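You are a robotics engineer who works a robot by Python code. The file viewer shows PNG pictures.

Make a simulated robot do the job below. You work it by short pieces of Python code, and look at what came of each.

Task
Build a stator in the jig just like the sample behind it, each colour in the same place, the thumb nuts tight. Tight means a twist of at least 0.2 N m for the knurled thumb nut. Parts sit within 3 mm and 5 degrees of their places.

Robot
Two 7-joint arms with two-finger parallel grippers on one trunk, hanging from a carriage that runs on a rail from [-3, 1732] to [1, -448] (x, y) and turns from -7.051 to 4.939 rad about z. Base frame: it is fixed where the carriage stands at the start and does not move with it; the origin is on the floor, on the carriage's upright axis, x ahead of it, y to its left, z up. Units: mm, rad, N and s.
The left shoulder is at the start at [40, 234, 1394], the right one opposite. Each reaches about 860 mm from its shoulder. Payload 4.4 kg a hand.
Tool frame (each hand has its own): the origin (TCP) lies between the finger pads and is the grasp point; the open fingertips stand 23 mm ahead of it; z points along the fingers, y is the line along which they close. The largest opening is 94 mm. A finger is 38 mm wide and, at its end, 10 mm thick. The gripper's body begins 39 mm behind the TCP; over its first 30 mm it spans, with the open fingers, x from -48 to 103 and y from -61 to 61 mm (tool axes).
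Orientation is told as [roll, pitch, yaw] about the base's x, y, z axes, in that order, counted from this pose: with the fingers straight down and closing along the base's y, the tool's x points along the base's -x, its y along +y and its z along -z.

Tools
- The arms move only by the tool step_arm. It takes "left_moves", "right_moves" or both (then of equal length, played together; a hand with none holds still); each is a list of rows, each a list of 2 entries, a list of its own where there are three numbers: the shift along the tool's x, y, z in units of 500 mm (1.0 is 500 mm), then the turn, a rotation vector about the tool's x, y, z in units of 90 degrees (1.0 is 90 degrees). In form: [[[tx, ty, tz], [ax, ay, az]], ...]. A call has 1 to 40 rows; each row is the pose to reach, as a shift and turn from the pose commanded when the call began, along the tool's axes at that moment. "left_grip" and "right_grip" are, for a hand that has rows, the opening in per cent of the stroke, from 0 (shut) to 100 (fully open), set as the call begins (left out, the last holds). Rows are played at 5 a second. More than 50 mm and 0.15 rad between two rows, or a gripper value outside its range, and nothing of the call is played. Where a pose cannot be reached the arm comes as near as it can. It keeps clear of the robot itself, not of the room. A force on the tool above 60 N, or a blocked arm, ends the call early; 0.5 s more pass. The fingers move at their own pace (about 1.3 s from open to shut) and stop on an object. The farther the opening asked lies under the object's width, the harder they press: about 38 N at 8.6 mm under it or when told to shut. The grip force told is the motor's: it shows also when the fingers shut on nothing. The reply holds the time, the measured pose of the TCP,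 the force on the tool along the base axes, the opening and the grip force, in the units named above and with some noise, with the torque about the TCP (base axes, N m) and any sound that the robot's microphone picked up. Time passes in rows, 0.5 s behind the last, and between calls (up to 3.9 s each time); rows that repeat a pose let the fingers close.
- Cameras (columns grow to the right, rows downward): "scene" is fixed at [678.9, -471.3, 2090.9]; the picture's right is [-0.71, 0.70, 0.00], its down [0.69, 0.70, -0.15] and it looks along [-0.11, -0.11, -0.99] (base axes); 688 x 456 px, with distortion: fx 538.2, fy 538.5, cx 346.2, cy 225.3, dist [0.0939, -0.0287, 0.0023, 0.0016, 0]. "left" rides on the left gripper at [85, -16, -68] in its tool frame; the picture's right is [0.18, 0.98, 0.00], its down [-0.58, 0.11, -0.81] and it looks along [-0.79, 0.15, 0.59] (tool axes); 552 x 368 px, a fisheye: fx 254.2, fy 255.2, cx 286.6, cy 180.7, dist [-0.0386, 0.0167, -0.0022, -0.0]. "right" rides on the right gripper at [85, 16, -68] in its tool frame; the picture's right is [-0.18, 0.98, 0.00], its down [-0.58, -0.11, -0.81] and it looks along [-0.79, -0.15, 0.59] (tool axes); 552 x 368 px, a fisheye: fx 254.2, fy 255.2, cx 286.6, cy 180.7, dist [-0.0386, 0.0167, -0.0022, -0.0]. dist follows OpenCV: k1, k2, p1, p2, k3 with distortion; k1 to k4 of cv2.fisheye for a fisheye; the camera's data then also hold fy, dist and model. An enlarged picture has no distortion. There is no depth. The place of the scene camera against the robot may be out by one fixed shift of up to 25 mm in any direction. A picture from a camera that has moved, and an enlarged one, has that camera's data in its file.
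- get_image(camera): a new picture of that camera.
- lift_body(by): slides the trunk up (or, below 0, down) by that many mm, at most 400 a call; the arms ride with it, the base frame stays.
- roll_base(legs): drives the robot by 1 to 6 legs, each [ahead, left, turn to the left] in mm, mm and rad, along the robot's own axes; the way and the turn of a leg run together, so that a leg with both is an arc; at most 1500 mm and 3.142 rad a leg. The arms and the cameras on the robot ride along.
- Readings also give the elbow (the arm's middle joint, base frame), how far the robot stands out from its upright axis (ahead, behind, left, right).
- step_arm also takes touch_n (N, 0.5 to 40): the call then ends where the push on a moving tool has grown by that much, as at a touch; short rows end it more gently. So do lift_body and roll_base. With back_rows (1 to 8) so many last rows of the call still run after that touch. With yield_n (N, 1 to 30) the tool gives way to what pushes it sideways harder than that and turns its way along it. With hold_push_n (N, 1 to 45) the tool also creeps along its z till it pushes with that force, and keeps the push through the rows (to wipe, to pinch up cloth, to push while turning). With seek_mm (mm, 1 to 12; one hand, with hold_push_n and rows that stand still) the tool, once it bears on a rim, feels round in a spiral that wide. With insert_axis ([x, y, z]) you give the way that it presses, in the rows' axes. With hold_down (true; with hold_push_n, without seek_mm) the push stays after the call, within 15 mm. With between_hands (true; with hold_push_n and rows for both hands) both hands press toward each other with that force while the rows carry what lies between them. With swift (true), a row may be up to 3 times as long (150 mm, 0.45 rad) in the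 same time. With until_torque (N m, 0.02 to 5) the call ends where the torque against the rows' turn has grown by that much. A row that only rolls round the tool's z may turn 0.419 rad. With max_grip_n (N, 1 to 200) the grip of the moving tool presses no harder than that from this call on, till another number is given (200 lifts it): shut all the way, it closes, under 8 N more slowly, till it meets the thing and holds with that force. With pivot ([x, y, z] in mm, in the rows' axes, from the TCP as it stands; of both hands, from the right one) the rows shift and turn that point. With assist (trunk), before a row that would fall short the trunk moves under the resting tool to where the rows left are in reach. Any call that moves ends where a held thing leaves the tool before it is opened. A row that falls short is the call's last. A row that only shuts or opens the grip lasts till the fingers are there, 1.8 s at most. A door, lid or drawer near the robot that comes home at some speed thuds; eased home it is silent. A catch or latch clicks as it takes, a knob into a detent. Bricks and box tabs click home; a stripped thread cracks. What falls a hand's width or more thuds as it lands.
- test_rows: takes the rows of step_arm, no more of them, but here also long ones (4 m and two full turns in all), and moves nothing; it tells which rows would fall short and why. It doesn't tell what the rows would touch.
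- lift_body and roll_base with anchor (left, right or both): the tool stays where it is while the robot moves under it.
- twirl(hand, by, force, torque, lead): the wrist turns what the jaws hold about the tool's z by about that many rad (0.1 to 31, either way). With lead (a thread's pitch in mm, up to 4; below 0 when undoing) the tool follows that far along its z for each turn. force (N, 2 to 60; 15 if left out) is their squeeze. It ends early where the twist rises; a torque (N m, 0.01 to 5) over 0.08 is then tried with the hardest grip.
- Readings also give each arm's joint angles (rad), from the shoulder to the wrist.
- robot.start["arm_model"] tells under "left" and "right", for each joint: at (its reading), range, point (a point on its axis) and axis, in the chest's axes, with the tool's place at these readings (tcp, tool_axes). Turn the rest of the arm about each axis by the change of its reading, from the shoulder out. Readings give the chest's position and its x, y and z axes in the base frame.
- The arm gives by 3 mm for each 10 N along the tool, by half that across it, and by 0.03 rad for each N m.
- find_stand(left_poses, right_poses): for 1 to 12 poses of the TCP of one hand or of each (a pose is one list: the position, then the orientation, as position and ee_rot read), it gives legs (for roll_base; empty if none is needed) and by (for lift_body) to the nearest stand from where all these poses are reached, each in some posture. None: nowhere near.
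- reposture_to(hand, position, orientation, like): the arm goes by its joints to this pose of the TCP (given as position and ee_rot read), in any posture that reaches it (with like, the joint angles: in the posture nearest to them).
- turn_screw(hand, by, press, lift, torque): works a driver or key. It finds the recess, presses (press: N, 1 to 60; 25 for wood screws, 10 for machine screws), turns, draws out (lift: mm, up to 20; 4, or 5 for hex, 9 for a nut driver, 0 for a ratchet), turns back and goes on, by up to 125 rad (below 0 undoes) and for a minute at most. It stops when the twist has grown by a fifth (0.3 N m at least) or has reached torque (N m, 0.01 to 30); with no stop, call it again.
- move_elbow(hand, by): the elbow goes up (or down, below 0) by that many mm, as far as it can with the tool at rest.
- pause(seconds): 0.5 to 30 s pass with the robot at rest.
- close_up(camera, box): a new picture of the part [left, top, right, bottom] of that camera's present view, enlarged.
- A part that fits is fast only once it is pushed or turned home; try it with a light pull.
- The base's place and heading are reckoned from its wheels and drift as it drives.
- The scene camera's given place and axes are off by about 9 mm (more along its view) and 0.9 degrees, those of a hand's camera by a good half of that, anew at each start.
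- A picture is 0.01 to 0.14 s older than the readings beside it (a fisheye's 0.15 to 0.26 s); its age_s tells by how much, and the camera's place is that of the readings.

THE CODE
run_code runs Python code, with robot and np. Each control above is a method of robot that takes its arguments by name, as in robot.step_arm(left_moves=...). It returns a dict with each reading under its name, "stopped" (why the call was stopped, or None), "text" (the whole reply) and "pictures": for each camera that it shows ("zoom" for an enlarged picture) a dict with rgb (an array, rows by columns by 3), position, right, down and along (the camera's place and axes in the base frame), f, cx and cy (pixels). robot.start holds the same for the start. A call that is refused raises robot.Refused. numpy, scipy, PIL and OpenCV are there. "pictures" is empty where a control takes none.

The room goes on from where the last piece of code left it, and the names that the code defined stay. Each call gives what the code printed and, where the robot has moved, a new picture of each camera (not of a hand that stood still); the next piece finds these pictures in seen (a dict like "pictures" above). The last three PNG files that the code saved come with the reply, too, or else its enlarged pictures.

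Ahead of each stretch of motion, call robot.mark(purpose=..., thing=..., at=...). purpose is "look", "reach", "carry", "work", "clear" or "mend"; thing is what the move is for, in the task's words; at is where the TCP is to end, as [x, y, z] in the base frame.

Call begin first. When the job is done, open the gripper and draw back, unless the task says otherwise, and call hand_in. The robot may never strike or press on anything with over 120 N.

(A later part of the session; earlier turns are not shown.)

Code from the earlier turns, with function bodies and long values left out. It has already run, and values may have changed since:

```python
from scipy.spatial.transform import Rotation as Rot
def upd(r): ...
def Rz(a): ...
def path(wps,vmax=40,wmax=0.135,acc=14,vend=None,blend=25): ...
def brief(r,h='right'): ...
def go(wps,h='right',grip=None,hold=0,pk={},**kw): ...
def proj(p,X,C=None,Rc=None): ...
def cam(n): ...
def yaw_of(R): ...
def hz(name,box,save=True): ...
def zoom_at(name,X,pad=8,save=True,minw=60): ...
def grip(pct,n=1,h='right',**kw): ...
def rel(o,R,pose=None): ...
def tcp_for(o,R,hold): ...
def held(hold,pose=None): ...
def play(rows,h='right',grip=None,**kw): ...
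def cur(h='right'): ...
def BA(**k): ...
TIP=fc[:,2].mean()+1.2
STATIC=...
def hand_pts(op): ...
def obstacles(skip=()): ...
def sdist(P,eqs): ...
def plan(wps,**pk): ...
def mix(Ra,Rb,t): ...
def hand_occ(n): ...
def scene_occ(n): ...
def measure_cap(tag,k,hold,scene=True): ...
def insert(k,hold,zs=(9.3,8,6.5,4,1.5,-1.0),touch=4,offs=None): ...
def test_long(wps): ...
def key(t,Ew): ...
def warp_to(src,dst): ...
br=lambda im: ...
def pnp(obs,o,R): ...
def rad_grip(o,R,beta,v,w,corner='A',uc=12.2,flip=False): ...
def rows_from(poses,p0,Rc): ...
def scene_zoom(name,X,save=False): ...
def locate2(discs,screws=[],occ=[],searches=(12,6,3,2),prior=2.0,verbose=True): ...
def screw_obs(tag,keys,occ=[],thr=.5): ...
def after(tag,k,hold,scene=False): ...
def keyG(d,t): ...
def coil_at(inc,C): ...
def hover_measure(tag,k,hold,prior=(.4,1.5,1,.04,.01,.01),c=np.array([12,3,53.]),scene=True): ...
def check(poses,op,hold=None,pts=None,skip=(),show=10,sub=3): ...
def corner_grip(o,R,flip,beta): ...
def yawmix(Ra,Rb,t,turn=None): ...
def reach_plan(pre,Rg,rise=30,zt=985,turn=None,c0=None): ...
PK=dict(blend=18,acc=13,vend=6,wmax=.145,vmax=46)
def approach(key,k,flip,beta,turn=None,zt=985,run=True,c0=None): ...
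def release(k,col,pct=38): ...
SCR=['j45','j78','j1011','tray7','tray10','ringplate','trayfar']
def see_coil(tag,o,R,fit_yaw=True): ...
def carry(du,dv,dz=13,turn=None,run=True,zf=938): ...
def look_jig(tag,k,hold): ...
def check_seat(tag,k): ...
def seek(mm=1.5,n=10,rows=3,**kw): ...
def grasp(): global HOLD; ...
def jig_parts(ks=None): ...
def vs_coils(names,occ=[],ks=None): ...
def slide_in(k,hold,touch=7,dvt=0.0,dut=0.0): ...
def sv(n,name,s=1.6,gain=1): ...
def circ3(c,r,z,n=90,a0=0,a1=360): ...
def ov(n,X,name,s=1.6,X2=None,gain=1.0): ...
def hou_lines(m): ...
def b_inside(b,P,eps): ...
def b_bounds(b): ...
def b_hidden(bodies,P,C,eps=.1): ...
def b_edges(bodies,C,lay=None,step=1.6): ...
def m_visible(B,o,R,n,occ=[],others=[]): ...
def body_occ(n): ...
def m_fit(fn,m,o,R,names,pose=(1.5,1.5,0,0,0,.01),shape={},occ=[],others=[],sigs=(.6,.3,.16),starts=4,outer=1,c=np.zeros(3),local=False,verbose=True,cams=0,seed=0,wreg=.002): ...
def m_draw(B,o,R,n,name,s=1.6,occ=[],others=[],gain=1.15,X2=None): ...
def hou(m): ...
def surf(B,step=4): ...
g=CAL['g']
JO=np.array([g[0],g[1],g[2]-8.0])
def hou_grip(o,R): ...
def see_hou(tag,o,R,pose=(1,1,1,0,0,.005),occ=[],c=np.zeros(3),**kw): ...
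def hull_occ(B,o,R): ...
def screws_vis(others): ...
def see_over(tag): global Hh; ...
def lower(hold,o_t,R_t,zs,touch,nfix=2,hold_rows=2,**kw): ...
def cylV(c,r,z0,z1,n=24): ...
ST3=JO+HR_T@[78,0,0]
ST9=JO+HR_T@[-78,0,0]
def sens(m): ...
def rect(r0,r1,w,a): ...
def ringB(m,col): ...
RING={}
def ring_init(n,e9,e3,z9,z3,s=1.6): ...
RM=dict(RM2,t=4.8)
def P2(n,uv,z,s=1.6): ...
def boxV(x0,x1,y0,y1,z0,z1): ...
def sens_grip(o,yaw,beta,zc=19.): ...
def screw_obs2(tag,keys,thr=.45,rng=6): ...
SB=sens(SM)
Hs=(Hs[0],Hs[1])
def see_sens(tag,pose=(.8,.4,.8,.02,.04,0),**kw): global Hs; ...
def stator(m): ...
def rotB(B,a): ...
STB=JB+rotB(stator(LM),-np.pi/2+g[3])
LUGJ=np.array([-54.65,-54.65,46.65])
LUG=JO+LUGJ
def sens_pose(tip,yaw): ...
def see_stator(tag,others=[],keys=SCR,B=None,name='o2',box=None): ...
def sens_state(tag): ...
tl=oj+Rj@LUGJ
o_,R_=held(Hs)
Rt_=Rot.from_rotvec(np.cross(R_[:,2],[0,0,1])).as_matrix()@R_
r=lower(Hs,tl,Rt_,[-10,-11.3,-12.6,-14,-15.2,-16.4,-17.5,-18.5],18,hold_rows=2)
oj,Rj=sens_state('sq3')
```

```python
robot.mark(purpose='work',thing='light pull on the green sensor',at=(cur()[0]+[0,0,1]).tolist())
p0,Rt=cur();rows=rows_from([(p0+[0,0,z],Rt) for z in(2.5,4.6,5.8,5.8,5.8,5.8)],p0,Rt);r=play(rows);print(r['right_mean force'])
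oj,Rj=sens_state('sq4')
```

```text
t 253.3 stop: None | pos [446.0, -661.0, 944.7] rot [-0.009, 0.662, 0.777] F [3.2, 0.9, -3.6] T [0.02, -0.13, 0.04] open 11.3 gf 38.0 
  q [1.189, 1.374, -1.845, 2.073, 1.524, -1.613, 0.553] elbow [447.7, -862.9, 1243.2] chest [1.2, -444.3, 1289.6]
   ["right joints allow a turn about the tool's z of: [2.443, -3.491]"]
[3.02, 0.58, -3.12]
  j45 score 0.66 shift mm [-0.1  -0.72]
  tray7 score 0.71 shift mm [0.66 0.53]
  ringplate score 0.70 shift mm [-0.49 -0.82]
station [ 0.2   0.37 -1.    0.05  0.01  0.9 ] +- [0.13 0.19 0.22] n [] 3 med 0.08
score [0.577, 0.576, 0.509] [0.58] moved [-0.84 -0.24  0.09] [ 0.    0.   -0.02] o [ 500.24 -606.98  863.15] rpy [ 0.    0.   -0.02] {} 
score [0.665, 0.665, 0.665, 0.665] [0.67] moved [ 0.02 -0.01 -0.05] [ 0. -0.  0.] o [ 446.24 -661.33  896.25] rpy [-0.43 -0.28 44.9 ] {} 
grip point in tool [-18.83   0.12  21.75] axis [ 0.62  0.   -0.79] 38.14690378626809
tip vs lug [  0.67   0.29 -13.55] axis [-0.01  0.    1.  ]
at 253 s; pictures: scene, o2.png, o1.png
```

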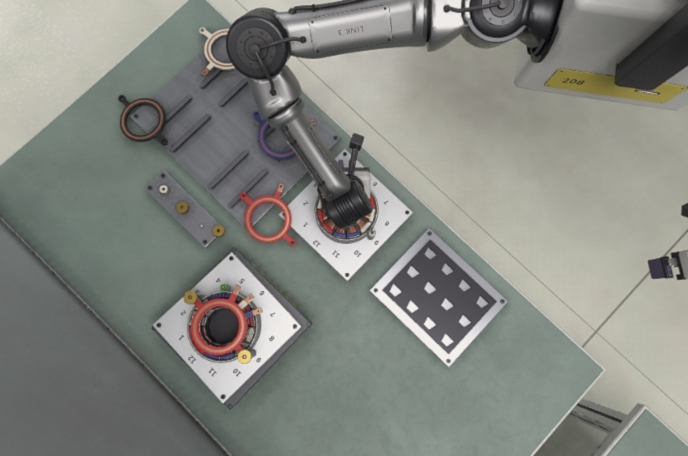

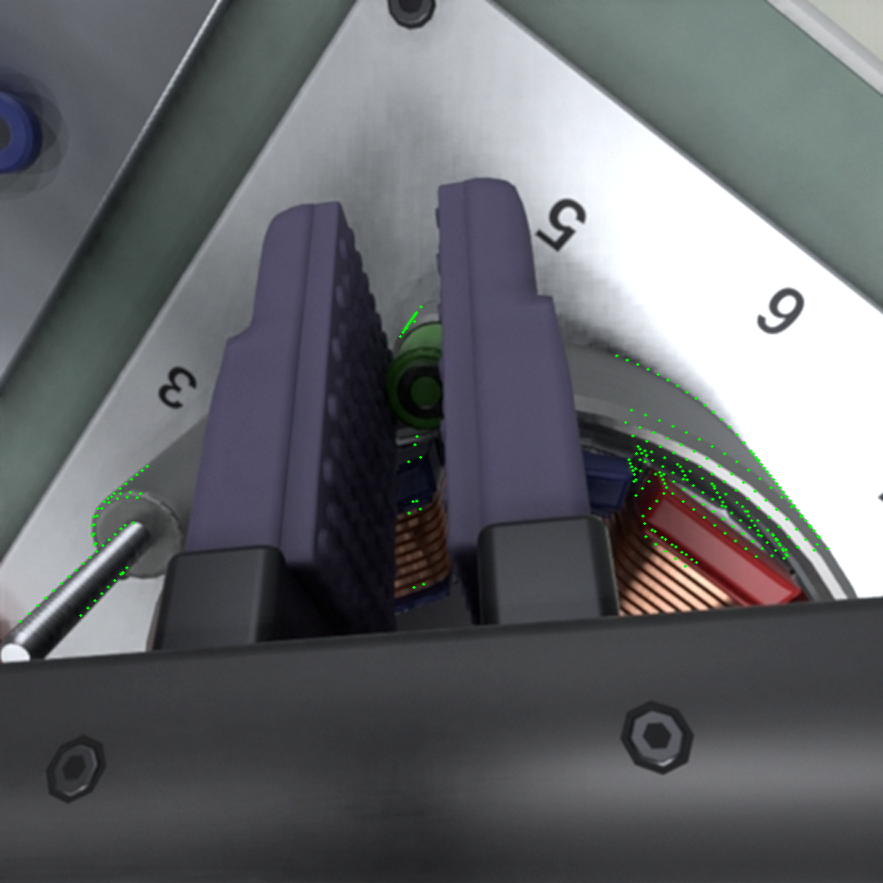

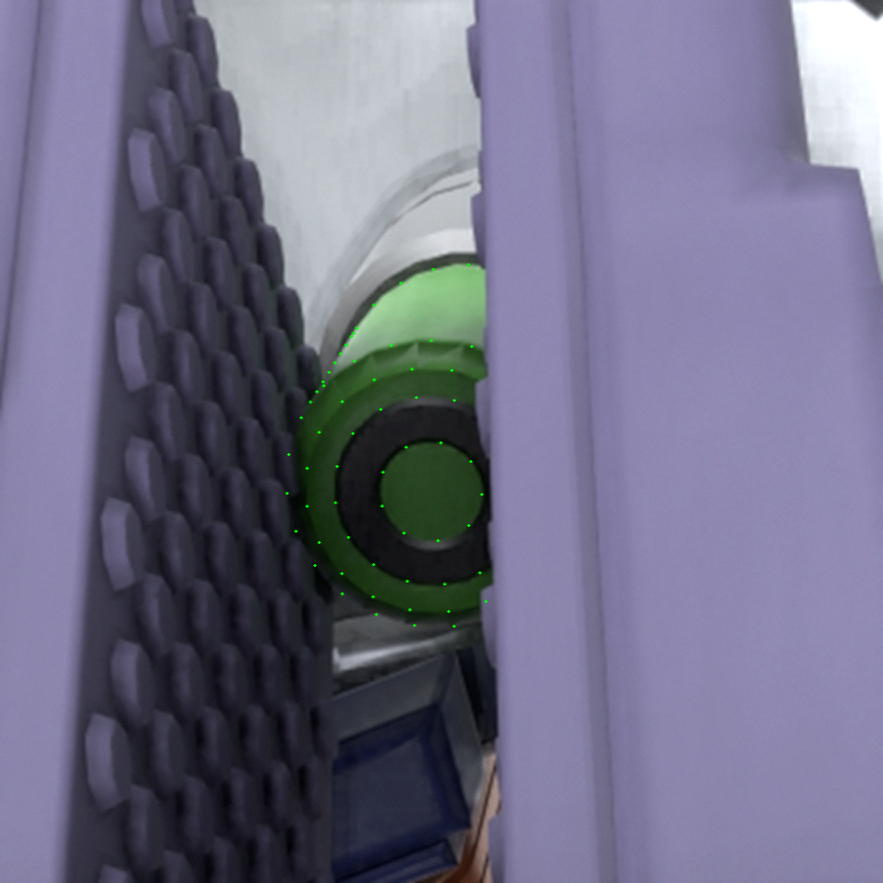

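```python
robot.mark(purpose='clear',thing='green sensor',at=(cur()[0]+[0,0,40]).tolist());grip(30)
STATIC['sensor']=cylV(LUG,6.5,905,929.3,12)
so=screw_obs('sr1',SCR);locate2([],so,searches=(2,),prior=1.5)
o,R=RING['b'];zoom_at('bl2',surf(ringB(RM,'b'))@R.T+o,pad=6,save=False);zoom_at('bl2e',(o+R@[0,78,2])[None],minw=56,save=False)
def ringB(m,col):
    t=m['t'];k=m['ck'];B=[('rev',(0,0),[(m['Ri'],0),(m['Ro'],0),(m['Ro'],t-k),(m['Ro']-k,t),(m['Ri']+k,t),(m['Ri'],t-k)]),('line',(0,0),[(m['c1'],t),(m['c2'],t)])]
    for s in(1,-1):
        B+=[('box',rect(m['Ro']-2.5,78-m['rh']-2,m['w'],s*np.pi/2),0,t-.05),('rev',(0,78*s),[(m['rh'],0),(m['re'],0),(m['re'],t-m['ce']),(m['re']-m['ce'],t),(m['rh']+m['ch'],t),(m['rh'],t-m['ch'])])]
    if col!='k':
        a=np.radians(180+dict(b=-1,w=0,r=1)[col]*m['ta']);B+=[('box',rect(m['Ro']-2.5,m['t1'],m['wt'],a),0,t-.05),('box',rect(m['t1']-1,m['t2'],m['wc'],a),m['tz']-1,m['tz']+1),('line',(m['th']*np.cos(a),m['th']*np.sin(a)),[(2.8,m['tz']+1)])]
    return B
RM.update(ck=.9,ce=.7,t=5.,Ri=38.5,Ro=54.,tz=2.5)
o,R,_=m_fit(lambda m:ringB(m,'b'),RM,o,R,['bl2','bl2e','a9'],pose=(1,1,.7,.004,.004,.005),starts=4,wreg=.001,cams=.4)
sv('bl2e','o1',1.7)
o,R,RM3=m_fit(lambda m:ringB(m,'b'),RM,o,R,['bl2','bl2e','bl1','a9'],pose=(.5,.5,.5,.003,.003,.003),shape={k:.3 for k in RM},starts=1,cams=.5,wreg=.001,sigs=(.3,.16))
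m_draw(ringB(RM3,'b'),o+m_fit.dc[0],R,'bl2','o2',1.8);m_draw(ringB(RM3,'b'),o+m_fit.dc[1],R,'bl2e','o3',1.7);RING['b']=(o,R)
```

```text
t 254.9 stop: None | pos [446.0, -661.1, 944.3] rot [-0.009, 0.662, 0.777] F [-0.3, -0.2, -0.2] T [-0.02, -0.02, 0.0] open 28.7 gf 0.1 
  q [1.187, 1.372, -1.843, 2.072, 1.524, -1.613, 0.553] elbow [448.9, -860.0, 1246.7] chest [0.9, -444.4, 1289.6]
   ["right joints allow a turn about the tool's z of: [2.443, -3.491]"]
  j45 score 0.66 shift mm [-0.05 -0.73]
  tray7 score 0.70 shift mm [0.74 0.56]
  ringplate score 0.69 shift mm [-0.46 -0.83]
station [ 0.23  0.32 -1.03  0.05  0.01  0.92] +- [0.13 0.19 0.22] n [] 3 med 0.08
score [0.525, 0.525, 0.525, 0.525] [0.58 0.43 0.57] moved [ 0.74  0.32 -0.12] [-0.07 -0.01 -0.11] o [ 476.02 -842.08  866.94] rpy [-0.23  0.01  1.85] {} [[0.05, 0.11, -0.03], [0.18, 0.24, -0.01], [-0.02, -0.14, 0.05]]
score [0.554] [0.58 0.5  0.6  0.58] moved [-0.17  0.    0.03] [ 0.01  0.01 -0.06] o [ 475.85 -842.07  866.97] rpy [-0.22  0.02  1.79] {'t': 5.03, 'Ri': 38.61, 'Ro': 54.0, 'c1': 43.9, 'c2': 48.86, 'w': 11.9, 'rh': 3.51, 're': 8.48, 'ch': 1.0, 't1': 67.72, 't2': 86.91, 'wt': 11.94, 'wc': 10.5, 'th': 80.6, 'ta': 22.08, 'ck': 0.89, 'ce': 0.93, 'tz': 2.53} [[0.17, 0.15, -0.05], [0.34, 0.22, -0.1], [-0.81, -0.26, 0.14], [0.12, -0.11, 0.03]]
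at 255 s; pictures: scene, right, o1.png, o2.png, o3.png
```

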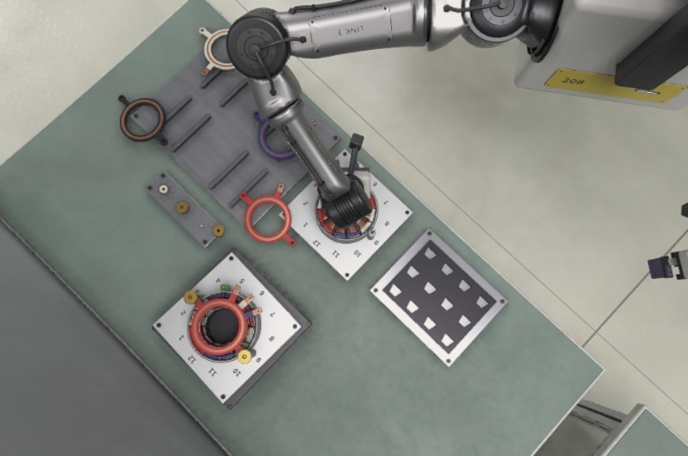

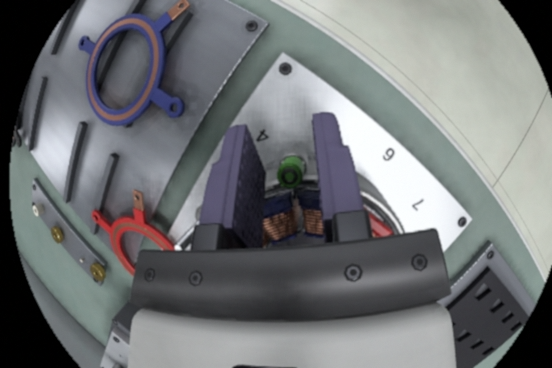

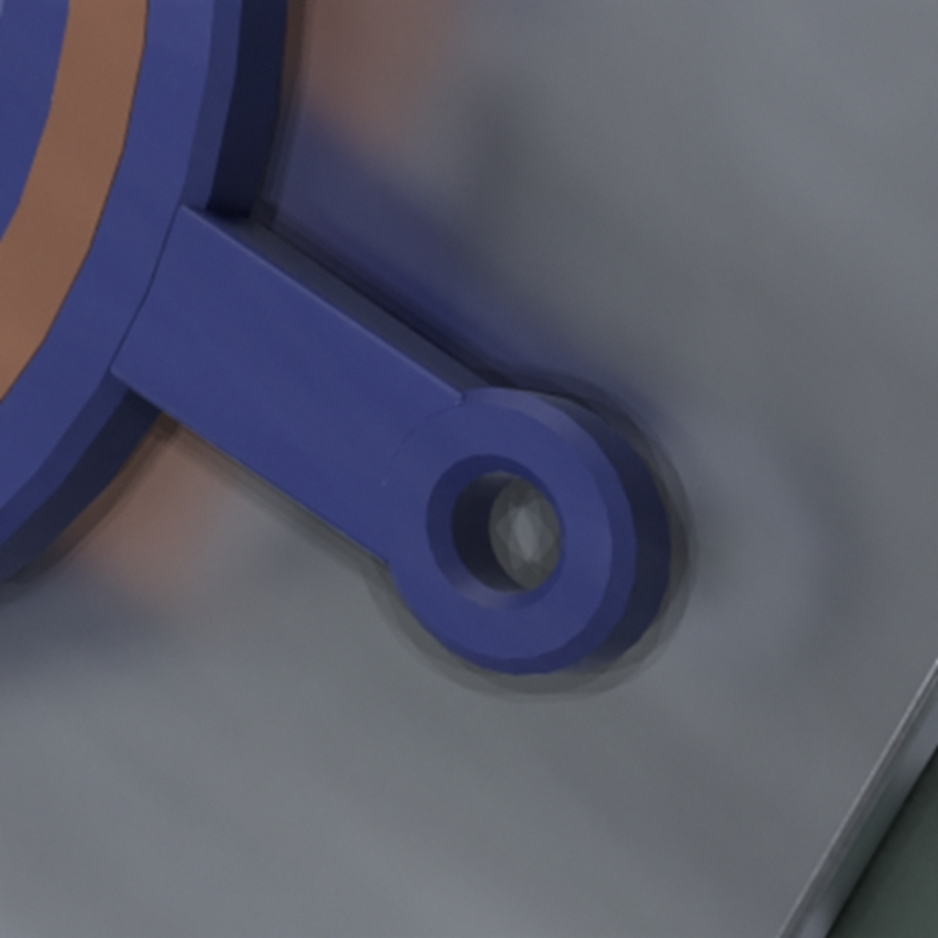

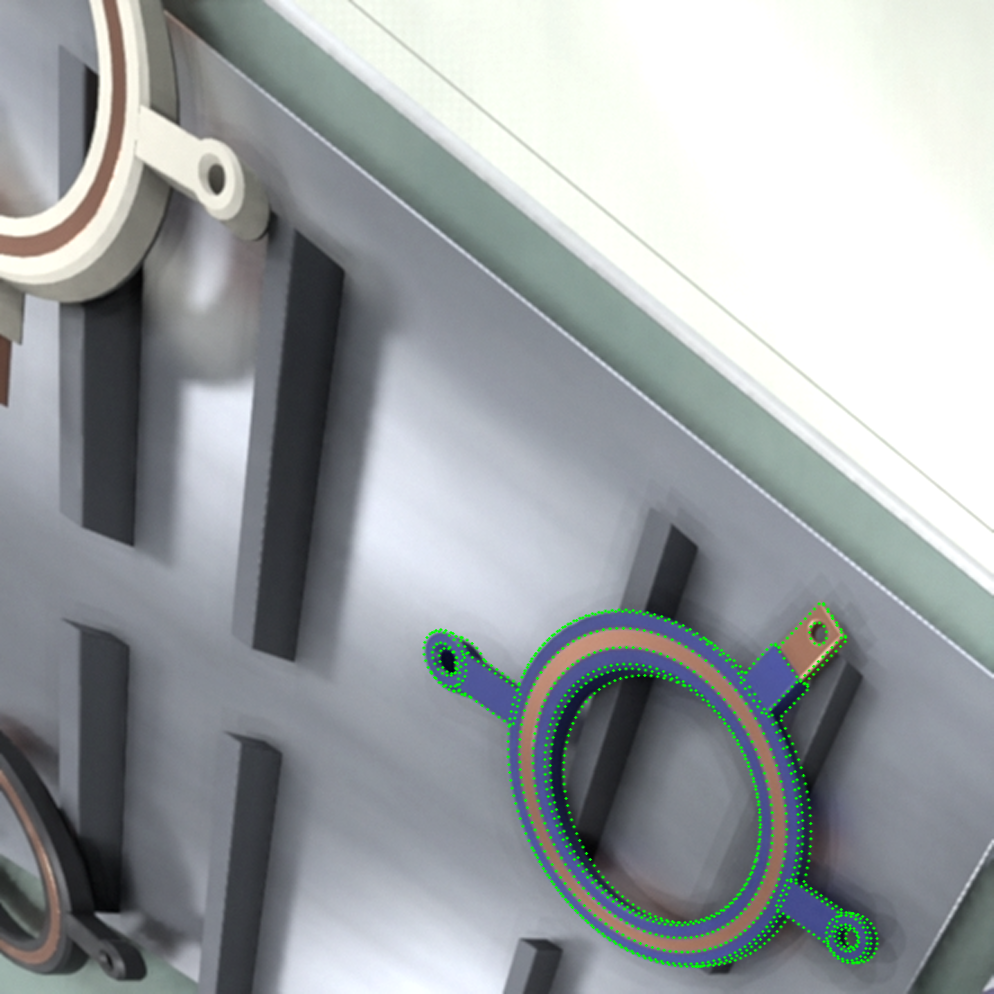

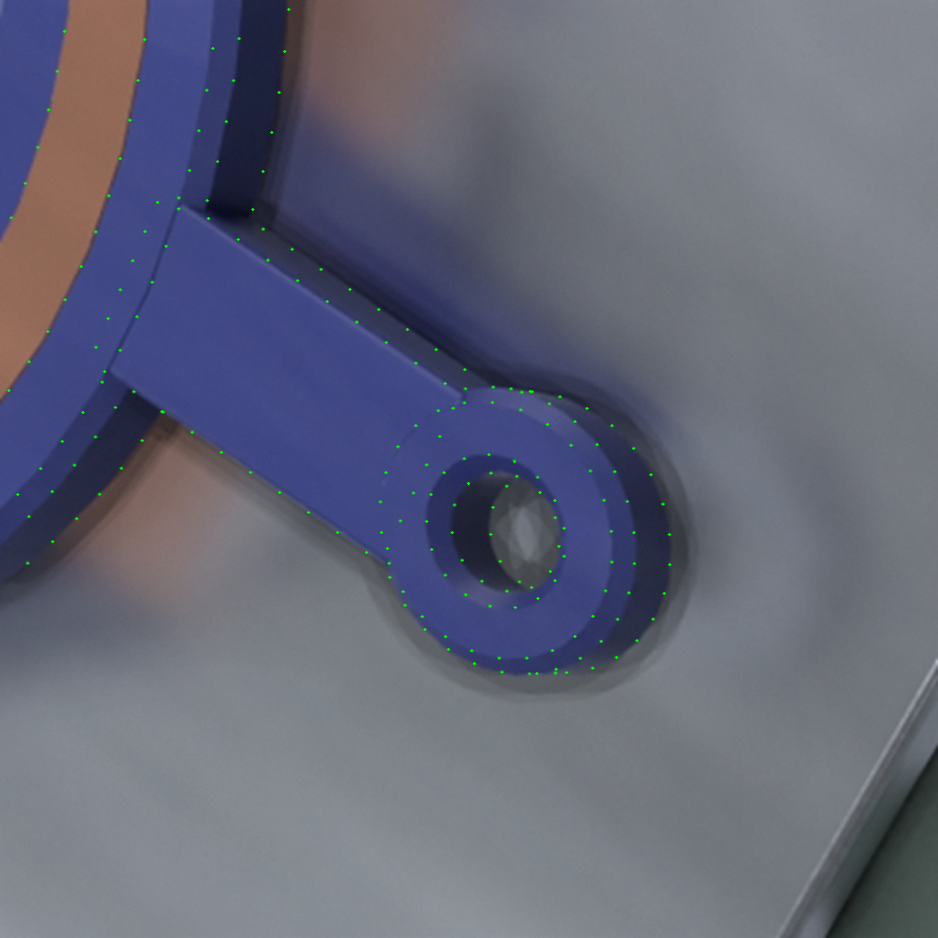

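```python
RM=dict(RM3);RB={c:ringB(RM,c) for c in 'kbwr'};RP={c:surf(RB[c],4) for c in 'kbwr'}
YC=(54+np.sqrt(38.6**2-18.5**2))/2;print('grip radius',YC,'opening',2*(54-YC))
def ring_grip(o,R,psi,depth=1.5,part=1.0,flip=False):
    e=R@Rz(np.radians(psi))[:,0];n=R[:,2];y=-e if flip else e
    up=np.array([0,0,1.]);up-=y*(up@y);up/=np.linalg.norm(up);nn=up+(n-up)*part;nn/=np.linalg.norm(nn)
    Rt=np.c_[np.cross(y,-nn),y,-nn];return o+e*YC-n*depth+nn*TIP+Rt[:,0]*-1.0,Rt
for part in(0,.5,1):
    pg,Rg=ring_grip(*RING['k'],181,2,part);print(part,pg,yaw_of(Rg))
    for up in(0,40,80,120,160,200):
        c0=cur();wp=[(c0[0]+[0,0,50],c0[1]),((c0[0]+pg)/2+[0,0,90+up/2],yawmix(c0[1],Rg,.5)),(pg+[0,0,up],Rg)];t=robot.test_rows(right_moves=rows_from(wp,*c0))['text'];print('  ',up,t[:200])
        if 'short' not in t: break
```

```text
grip radius 43.93893444110343 opening 20.122131117793145
0 [  628.66 -1099.25   882.19] [ 2.28  0.   89.63]
   0 right hand would fall short: row 3 (row 3: joint 5 at its end (1 is at the shoulder); short by 16.0 mm and 0.035 rad; the last pose is in reach with the trunk moved by -50.0 mm; with assist the robot 
   40 every row is in reach
0.5 [  628.65 -1100.56   882.21] [ 2.28 -3.59 89.49]
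   0 right hand would fall short: row 3 (row 3: joint 5 at its end (1 is at the shoulder); short by 21.0 mm and 0.035 rad; the last pose is in reach with the trunk moved by -100.0 mm; with assist the robot
   40 right hand would fall short: row 3 (row 3: joint 5 at its end (1 is at the shoulder); short by 10.0 mm and 0.017 rad; the last pose is in reach with the trunk moved by -50.0 mm; with assist the robot 
   80 every row is in reach
1 [  628.64 -1101.87   882.15] [ 2.3  -7.19 89.35]
   0 right hand would fall short: row 3 (row 3: joint 5 at its end (1 is at the shoulder); short by 28.0 mm and 0.052 rad; the last pose is in reach with the trunk moved by -150.0 mm; with assist the robot
   40 right hand would fall short: row 3 (row 3: joint 5 at its end (1 is at the shoulder); short by 16.0 mm and 0.035 rad; the last pose is in reach with the trunk moved by -100.0 mm; with assist the robot
   80 right hand would fall short: row 3 (row 3: joint 5 at its end (1 is at the shoulder); short by 8.0 mm and 0.017 rad; the last pose is in reach with the trunk moved by -50.0 mm; with assist the robot l
   120 every row is in reach
at 255 s; pictures: scene
```

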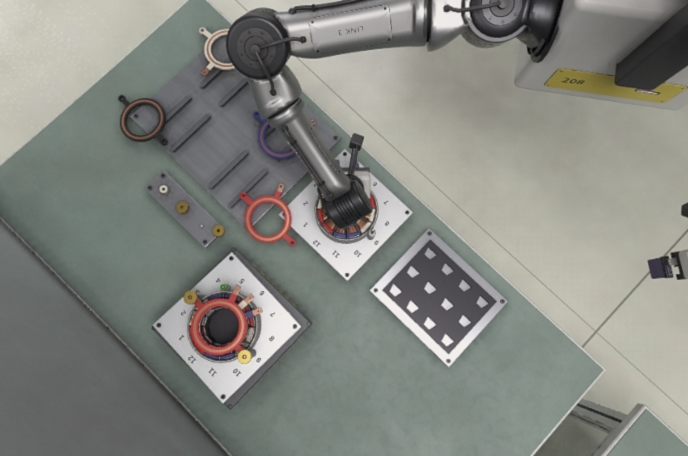

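```python
pg,Rg=ring_grip(*RING['k'],181,2,.5);DL=110;pre=pg+[0,0,24];top=pre+[0,0,DL]
c0=cur();wp=[(c0[0]+[0,0,42],c0[1])]+[(np.r_[(c0[0]+(top-c0[0])*t)[:2],z],yawmix(c0[1],Rg,s)) for t,z,s in((.2,1005,.15),(.55,1015,.6),(.85,1018,1))]+[(top,Rg)]
poses=[c0]+path([c0]+wp,**PK);a=check(poses[1:],38,show=15);check([(top,Rg),(pg,Rg)],36,show=15,sub=8)
rows=rows_from(poses[1:],*c0);t=robot.test_rows(right_moves=rows)['text'];print(t)
if a>4 and 'short' not in t:
    robot.mark(purpose='reach',thing='black bus ring',at=pre.tolist());r=play(rows,grip=40)
    if r['stopped'] is None:
        print(cur()[0],top);r=upd(robot.lift_body(by=-DL));brief(r,'right')
```

```text
clear: {'finger/sensor': '11.5@0.3', 'finger/P4': '13.7@0.0', 'finger/P5': '13.8@0.0', 'body/stud3': '14.1@0.0'} of 15
clear: {'finger/ringplate': '1.1@1.0', 'finger/table': '7.3@1.0', 'finger/rib31': '13.4@0.9'} of 1
every row is in reach
t 258.6 stop: None | pos [627.4, -1101.5, 1016.5] rot [0.045, -0.063, 1.554] F [0.2, 0.2, 0.1] T [-0.01, 0.01, 0.01] open 37.4 gf 0.0 
  q [1.456, 1.606, -2.176, 0.538, 2.25, -1.302, -2.149] elbow [389.0, -920.4, 1270.1] chest [0.1, -445.9, 1287.8]
   ["right joints allow a turn about the tool's z of: [5.061, -0.698]"]
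[  627.21 -1102.19  1016.6 ] [  628.65 -1100.56  1016.21]
t 260.5 stop: None | pos [629.0, -1100.6, 906.8] rot [0.046, -0.062, 1.555] F [0.0, -0.5, 0.3] T [0.02, -0.03, 0.01] open 37.4 gf 0.0 
  q [1.522, 1.597, -2.26, 0.527, 2.267, -1.299, -2.154] elbow [388.9, -915.2, 1158.3] chest [0.4, -444.9, 1181.6]
at 260 s; pictures: scene, right, left
```

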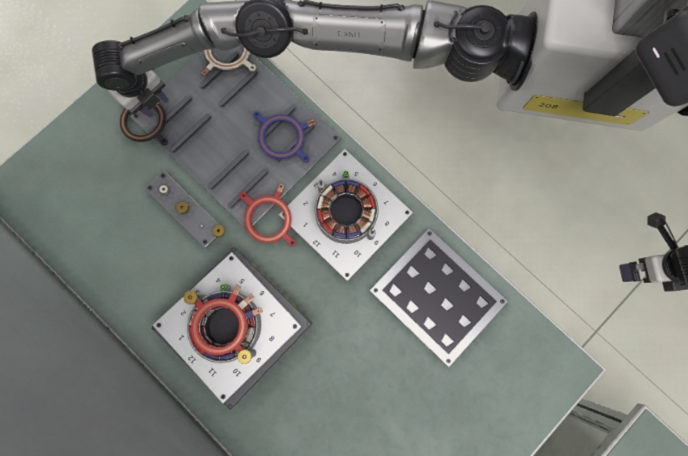

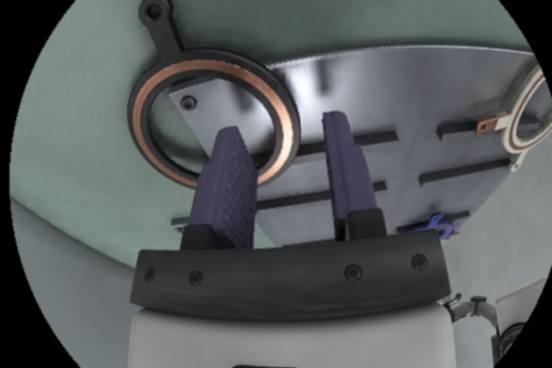

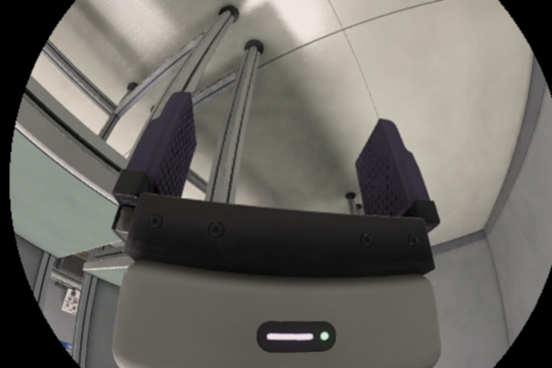

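```python
def see_ring(tag,col,o,R,pose=(1.2,1.2,1.,.01,.01,.006),others=[],name='o1',starts=4,**kw):
    X=RP[col]@R.T+o;p=cam(robot.get_image(camera='right')['pictures']['right']);u=proj(p,X);ok=(u[:,1]>-5)&(u[:,1]<260)&(u[:,0]>5)
    zoom_at(tag,X[ok],pad=6,save=False);o,R,_=m_fit(lambda m:RB[col],{},o,R,[tag],pose=pose,starts=starts,wreg=.001,others=others,**kw)
    m_draw(RB[col],o,R,tag,name,1.7,gain=1.5 if col in 'kb' else 1.1,others=others);return o,R
so=screw_obs2('kp1',['rp2']);locate2([],so,searches=(2,),prior=1.5)
o_,R_=see_ring('kp1a','k',*RING['k'])
pg,Rg=ring_grip(o_,R_,181,1.6,.5);print(pg,yaw_of(Rg));check([cur(),(pg,Rg)],33,show=12)
Hr=rel(o_,R_,(pg,Rg));pA,RA=tcp_for(JO+[0,0,58.7],Rz(g[3]),Hr);print(pA,yaw_of(RA))
test_long([(pg,Rg),(pg+[0,0,30],Rg),(pg+(pA-pg)*.25+[0,0,70],Rg),((pg+pA)/2+[0,0,85],yawmix(Rg,RA,.5)),(pA+[0,0,55],RA),(pA,RA)])
```

```text
rp2 score 0.68 shift mm [0.67 1.47] [186.92 102.84]
station [ 0.13 -1.24 -0.75 -0.03  0.02 -0.04] +- [0.67 0.76 1.13] n [] 1 med 0.01
score [0.576, 0.575, 0.574, 0.574] [0.58] moved [-0.13  0.37  2.36] [-0.08 -0.5  -0.09] o [  671.68 -1100.4    863.87] rpy [ 7.08  1.9  -1.45] {} 
[  628.36 -1100.15   884.59] [ 1.78 -3.56 89.43]
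clear: {'finger/ringplate': '3.7@1.0', 'finger/table': '9.9@1.0'} of 1
[ 457.11 -605.25  940.99] [ 0.    3.56 91.04]
every row is in reach
at 260 s; pictures: scene, o1.png
```

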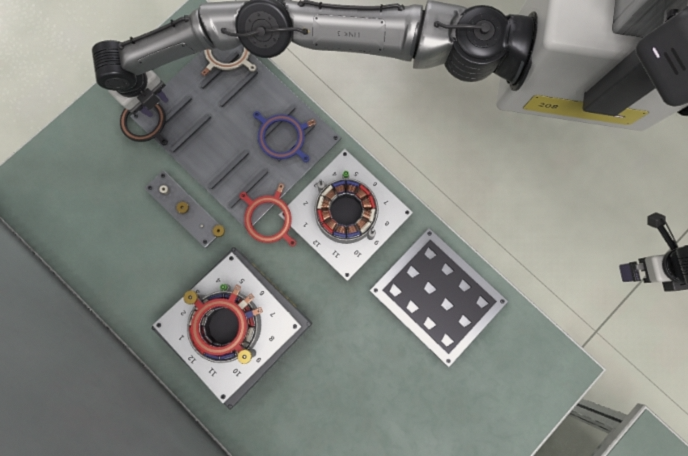

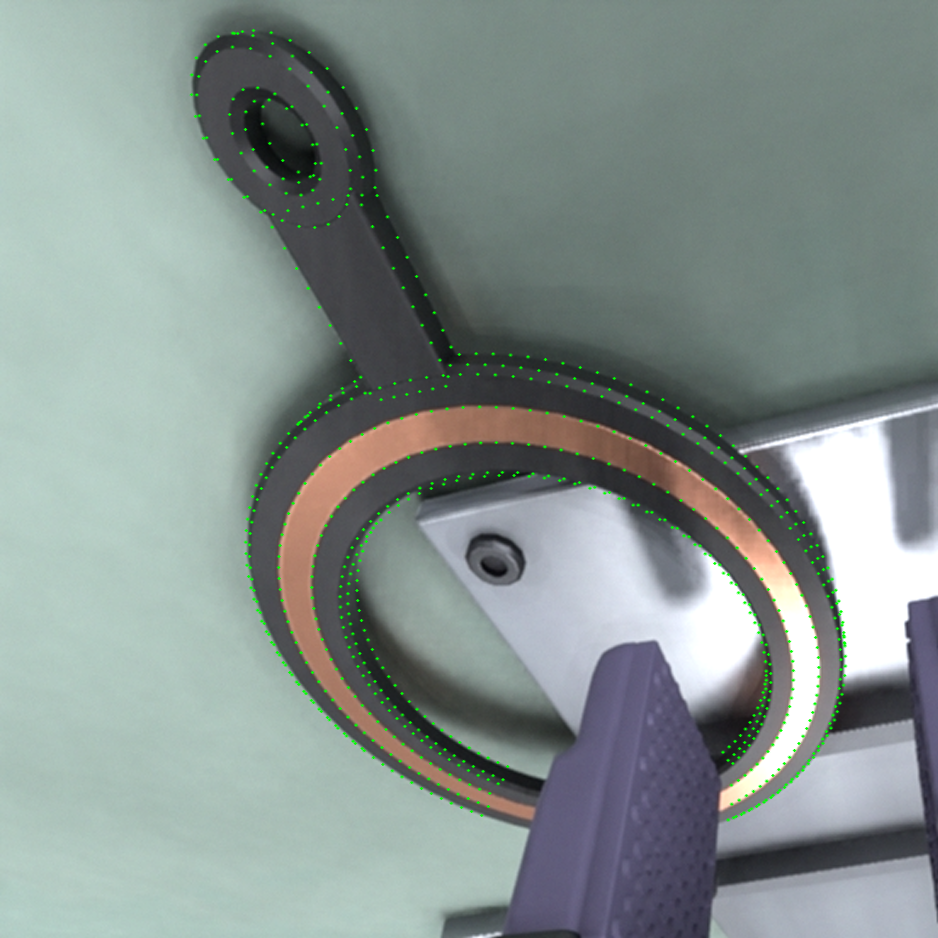

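```python
robot.mark(purpose='reach',thing='black bus ring',at=pg.tolist())
r=go([(pg,Rg)],pk=dict(acc=5,vend=3,vmax=5),grip=34,touch_n=5,hold=1)
o_,R_=see_ring('kp2','k',*held(Hr),pose=(1,1,1,.005,.005,.005));c=cur();print('fingertip middle in ring frame',R_.T@(c[0]+c[1]@[1,0,TIP]-o_),'want',Rz(np.radians(181))@[YC,0,-1.6])
```

```text
t 262.1 stop: None | pos [629.2, -1098.4, 881.8] rot [0.034, -0.065, 1.565] F [-0.5, 0.0, 0.3] T [-0.03, -0.01, 0.0] open 32.4 gf 0.2 
  q [1.391, 1.543, -2.379, 0.497, 2.529, -1.22, -2.227] elbow [398.7, -907.2, 1153.2] chest [0.1, -445.0, 1181.6]
   ["right joints allow a turn about the tool's z of: [5.236, -0.698]"]
score [0.571, 0.571, 0.57, 0.568] [0.57] moved [-0.56 -1.27  0.71] [ 0.05  0.03 -0.08] o [  671.29 -1099.78   863.27] rpy [ 7.26  2.01 -1.38] {} 
fingertip middle in ring frame [-43.37   0.36  -2.46] want [-43.93  -0.77  -1.6 ]
at 262 s; pictures: scene, right, o1.png
```

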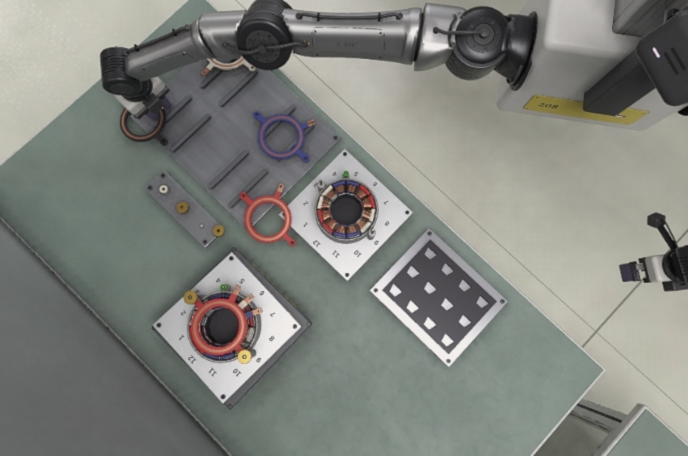

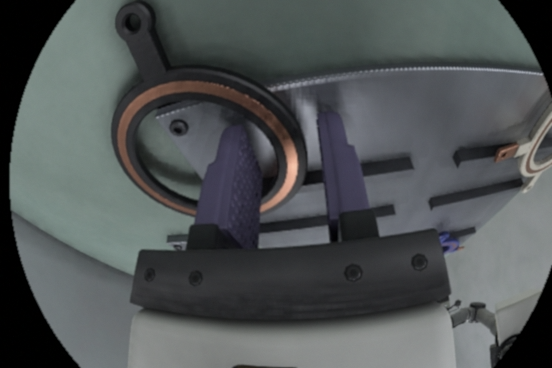

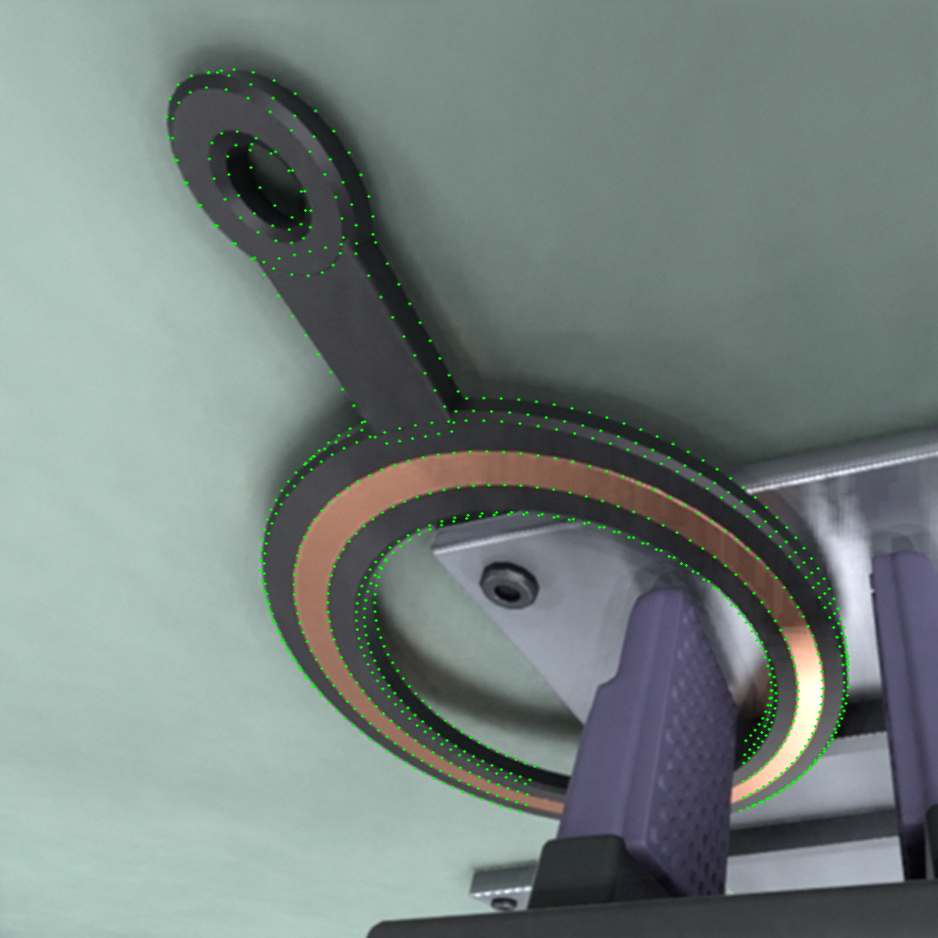

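```python
Hr=rel(o_,R_);r=grip(0)
o_,R_=see_ring('kp3','k',*held(Hr),pose=(1,1,1,.015,.015,.015),starts=6);Hr=rel(o_,R_);c=cur();print('fingertip middle in ring frame',R_.T@(c[0]+c[1]@[1,0,TIP]-o_),'tool z in ring',R_.T@c[1][:,2])
```

```text
t 263.1 stop: None | pos [629.4, -1098.4, 882.0] rot [0.034, -0.065, 1.565] F [-0.3, 0.1, 0.1] T [-0.04, -0.01, 0.05] open 18.9 gf 37.8 
  q [1.391, 1.543, -2.379, 0.497, 2.529, -1.222, -2.227] elbow [398.7, -907.2, 1153.2] chest [0.2, -444.9, 1181.6]
   ["right joints allow a turn about the tool's z of: [5.236, -0.698]"]
score [0.558, 0.51, 0.509, 0.509] [0.58] moved [0.53 3.15 0.13] [ 0.01 -0.21  2.94] o [  671.96 -1096.58   863.6 ] rpy [7.28 1.82 1.59] {} 
fingertip middle in ring frame [-43.9   -0.54  -2.34] tool z in ring [ 0.   -0.06 -1.  ]
at 263 s; pictures: scene, right, o1.png
```

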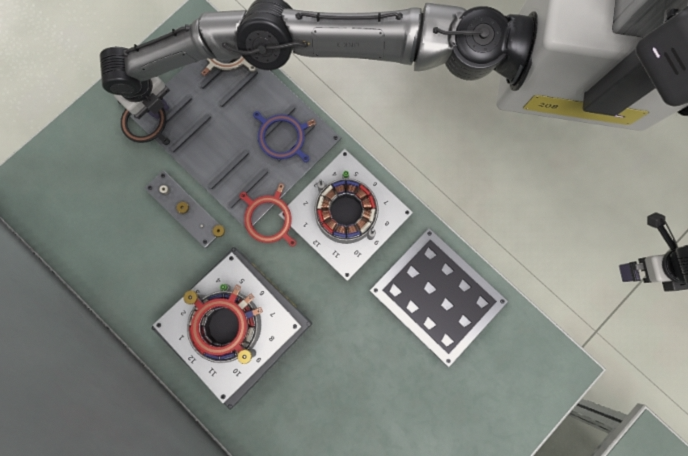

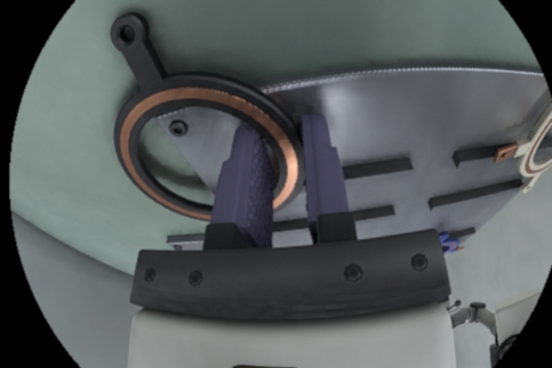

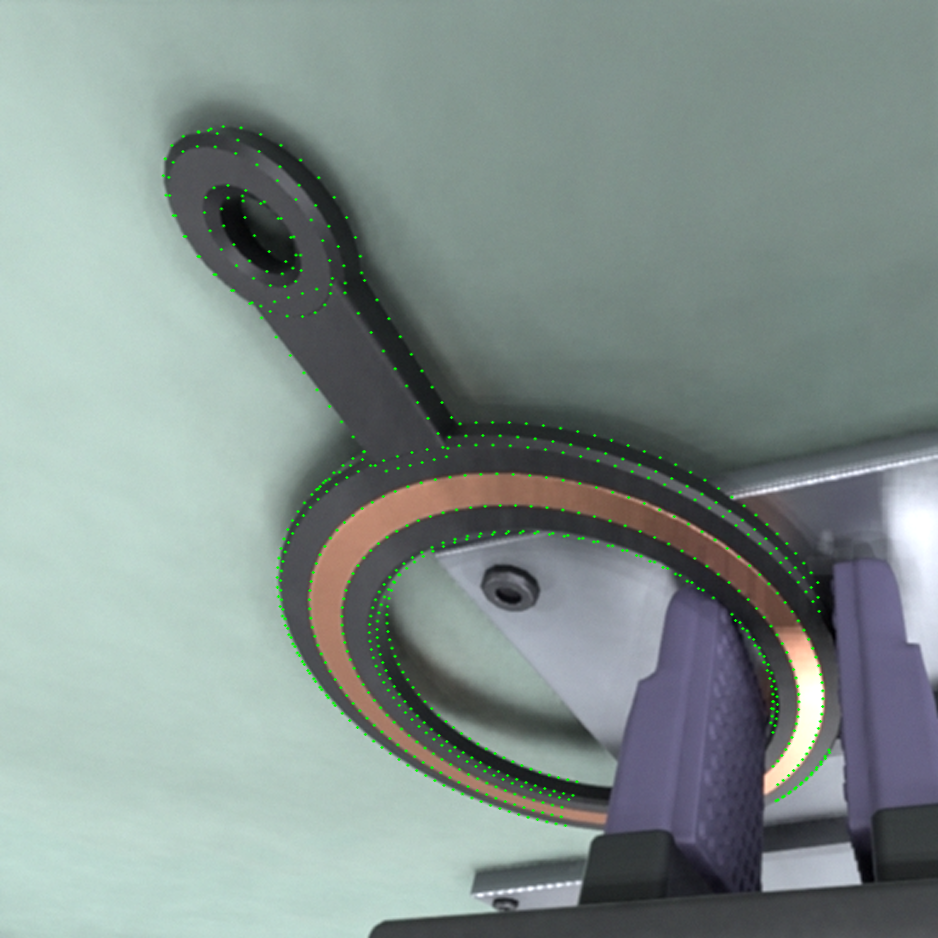

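```python
robot.mark(purpose='carry',thing='black bus ring to the studs',at=(pA+[0,0,42]).tolist())
r=upd(robot.lift_body(by=DL));brief(r,'right');print(r['stopped'])
H0=Hr;o_,R_=see_ring('kp4','k',*held(Hr),pose=(.6,.6,.6,.01,.01,.008));Hr=rel(o_,R_);print(Hr[0]-H0[0],np.degrees(Rot.from_matrix(Hr[1]@H0[1].T).as_rotvec()))
```

```text
t 265.1 stop: None | pos [628.8, -1098.3, 992.1] rot [0.035, -0.065, 1.563] F [-0.6, 0.2, -0.4] T [0.0, 0.02, -0.03] open 18.9 gf 38.0 
  q [1.428, 1.55, -2.395, 0.51, 2.505, -1.22, -2.218] elbow [399.1, -910.0, 1260.9] chest [0.0, -444.1, 1290.4]
None
score [0.623, 0.623, 0.623, 0.623] [0.62] moved [ 0.08 -0.02 -0.04] [0.09 0.02 0.04] o [  671.07 -1099.05   971.21] rpy [7.31 1.9  1.56] {} 
[ 0.02 -0.08  0.04] [-0.02 -0.09 -0.04]
at 265 s; pictures: scene, right, left, o1.png
```

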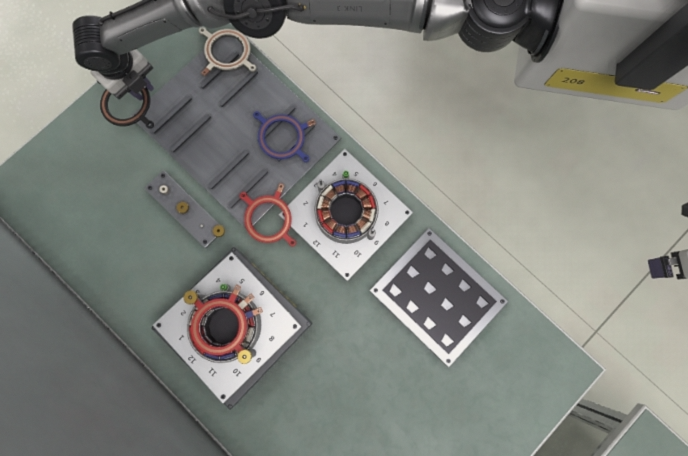

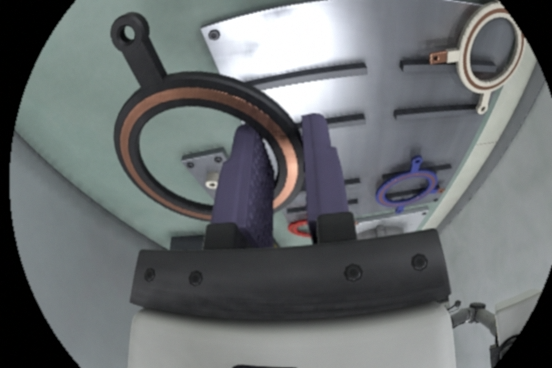

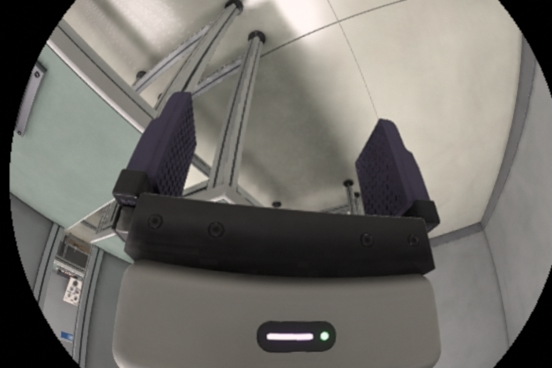

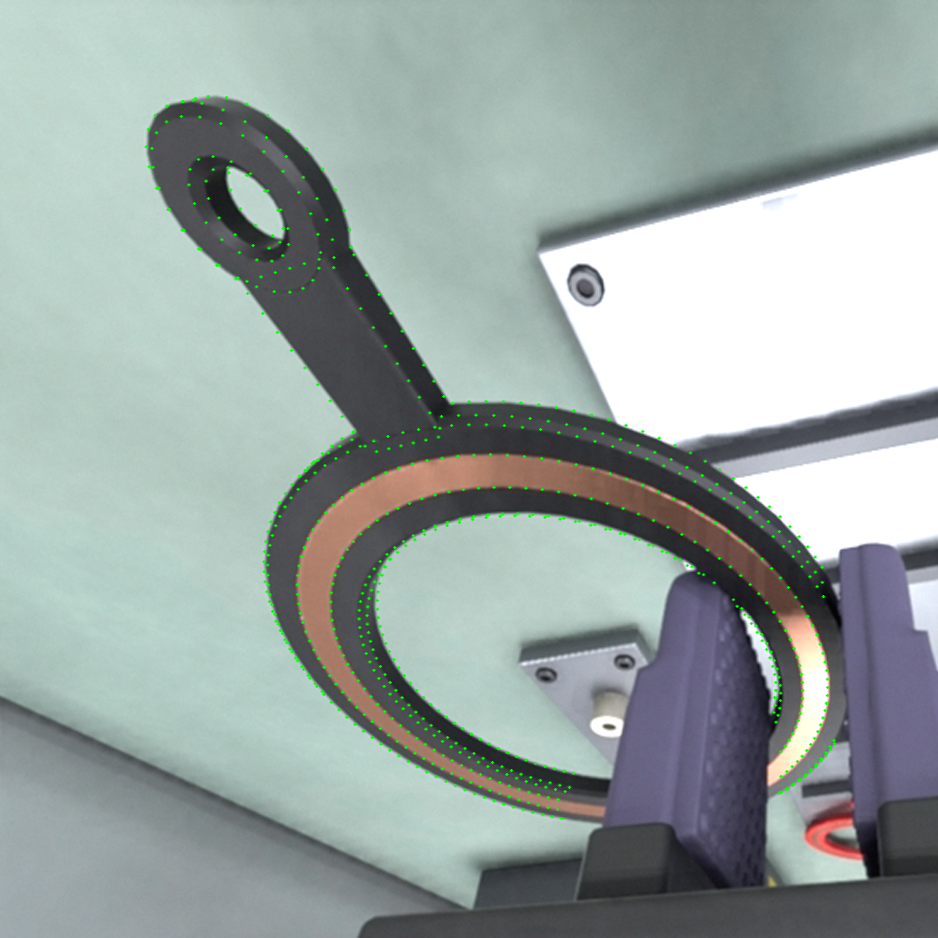

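```python
so=screw_obs2('kp4s',['rp2','nt2','nt1s']);locate2([],so,searches=(2,),prior=1.5)
o,R=RING['w'];zoom_at('wh1',RP['w']@R.T+o,pad=6,save=False);o,R,_=m_fit(lambda m:RB['w'],{},o,R,['wh1','a8'],pose=(1,1,1,.012,.012,.005),starts=4,wreg=.001,cams=.6);m_draw(RB['w'],o+m_fit.dc[0],R,'wh1','o1');RING['w']=(o,R)
NAME=dict(k='black',b='blue',w='white',r='red');STACK=[]
def ring_obst(skip):
    for c in 'kbwr':
        for k in [k for k in STATIC if k.startswith('R'+c)]: STATIC.pop(k)
        if c==skip: continue
        o,R=RING[c]
        for i,b in enumerate(RB[c]):
            if b[0]!='line': STATIC['R%s%d'%(c,i)]=surf([b],12)@R.T+o
def ring_carry(col,turn=None,zt=975,rise=30,run=True):
    ring_obst(col);c0=cur();oh,Rh=held(Hr,c0);tg=JO+[0,0,95+7];Rt=Rz(g[3]);keys=[]
    if oh[2]<zt-25: keys=[(oh+[0,0,rise],0),(np.r_[(oh+(tg-oh)*.12)[:2],zt-12],.12)]
    keys+=[(np.r_[(oh+(tg-oh)*t)[:2],z],s) for t,z,s in((.35,zt,.4),(.6,zt,.72),(.86,zt,1),(1,zt-4,1))]+[(tg,1)]
    a0=np.arctan2(Rh[1,0],Rh[0,0]);da=(g[3]-a0+np.pi)%(2*np.pi)-np.pi if turn is None else np.radians(turn)+((g[3]-a0-np.radians(turn)+np.pi)%(2*np.pi)-np.pi);tv=Rot.from_matrix(Rz(-a0)@Rh).as_rotvec()
    wp=[tcp_for(q,Rz(a0+da*s)@Rot.from_rotvec(tv*max(0,1-2*s)).as_matrix(),Hr) for q,s in keys]
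    poses=[c0]+path([c0]+wp,**dict(PK,vend=5,vmax=44,acc=11));a=check(poses[2:],20,Hr,pts=RP[col][::2],show=12);rows=rows_from(poses[1:],*c0);t=robot.test_rows(right_moves=rows)['text'];print(t)
    if run and a>4 and 'short' not in t:
        robot.mark(purpose='carry',thing=NAME[col]+' bus ring to the studs',at=wp[-1][0].tolist());play(rows+[rows[-1]]*2);return True
ring_carry('k',zt=977)
```

```text
rp2 score 0.70 shift mm [ 0.08 -3.78] [213.22  39.25]
  nt2 score 0.70 shift mm [-0.25 -0.58] [190.36 166.99]
  nt1s score 0.71 shift mm [ 0.13 -0.57] [218.05 161.58]
station [ 2.38  3.98 -2.51 -0.47  0.13  0.29] +- [0.21 0.2  0.37] n [] 3 med 0.15
score [0.538, 0.537, 0.537, 0.531] [0.42 0.67] moved [-0.19 -0.22 -1.19] [-0.19 -0.25  0.04] o [  413.01 -1086.1    864.64] rpy [  -3.22    5.45 -174.35] {} [[0.11, 0.46, -0.39], [-0.06, -0.5, 0.13]]
clear: {'load/stud3': '6.9@16.0', 'load/stud9': '6.9@16.0'} of 16
every row is in reach
t 269.1 stop: None | pos [454.6, -606.7, 986.9] rot [-0.005, 0.064, 1.537] F [0.0, -0.2, -1.2] T [0.0, 0.02, -0.01] open 18.5 gf 38.6 
  q [1.253, 1.527, -1.778, 2.384, 1.157, -1.293, -0.003] elbow [411.7, -900.5, 1268.4] chest [0.4, -444.1, 1290.4]
   ["right joints allow a turn about the tool's z of: [2.967, -2.967]"]
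at 269 s; pictures: scene, right, o1.png
```

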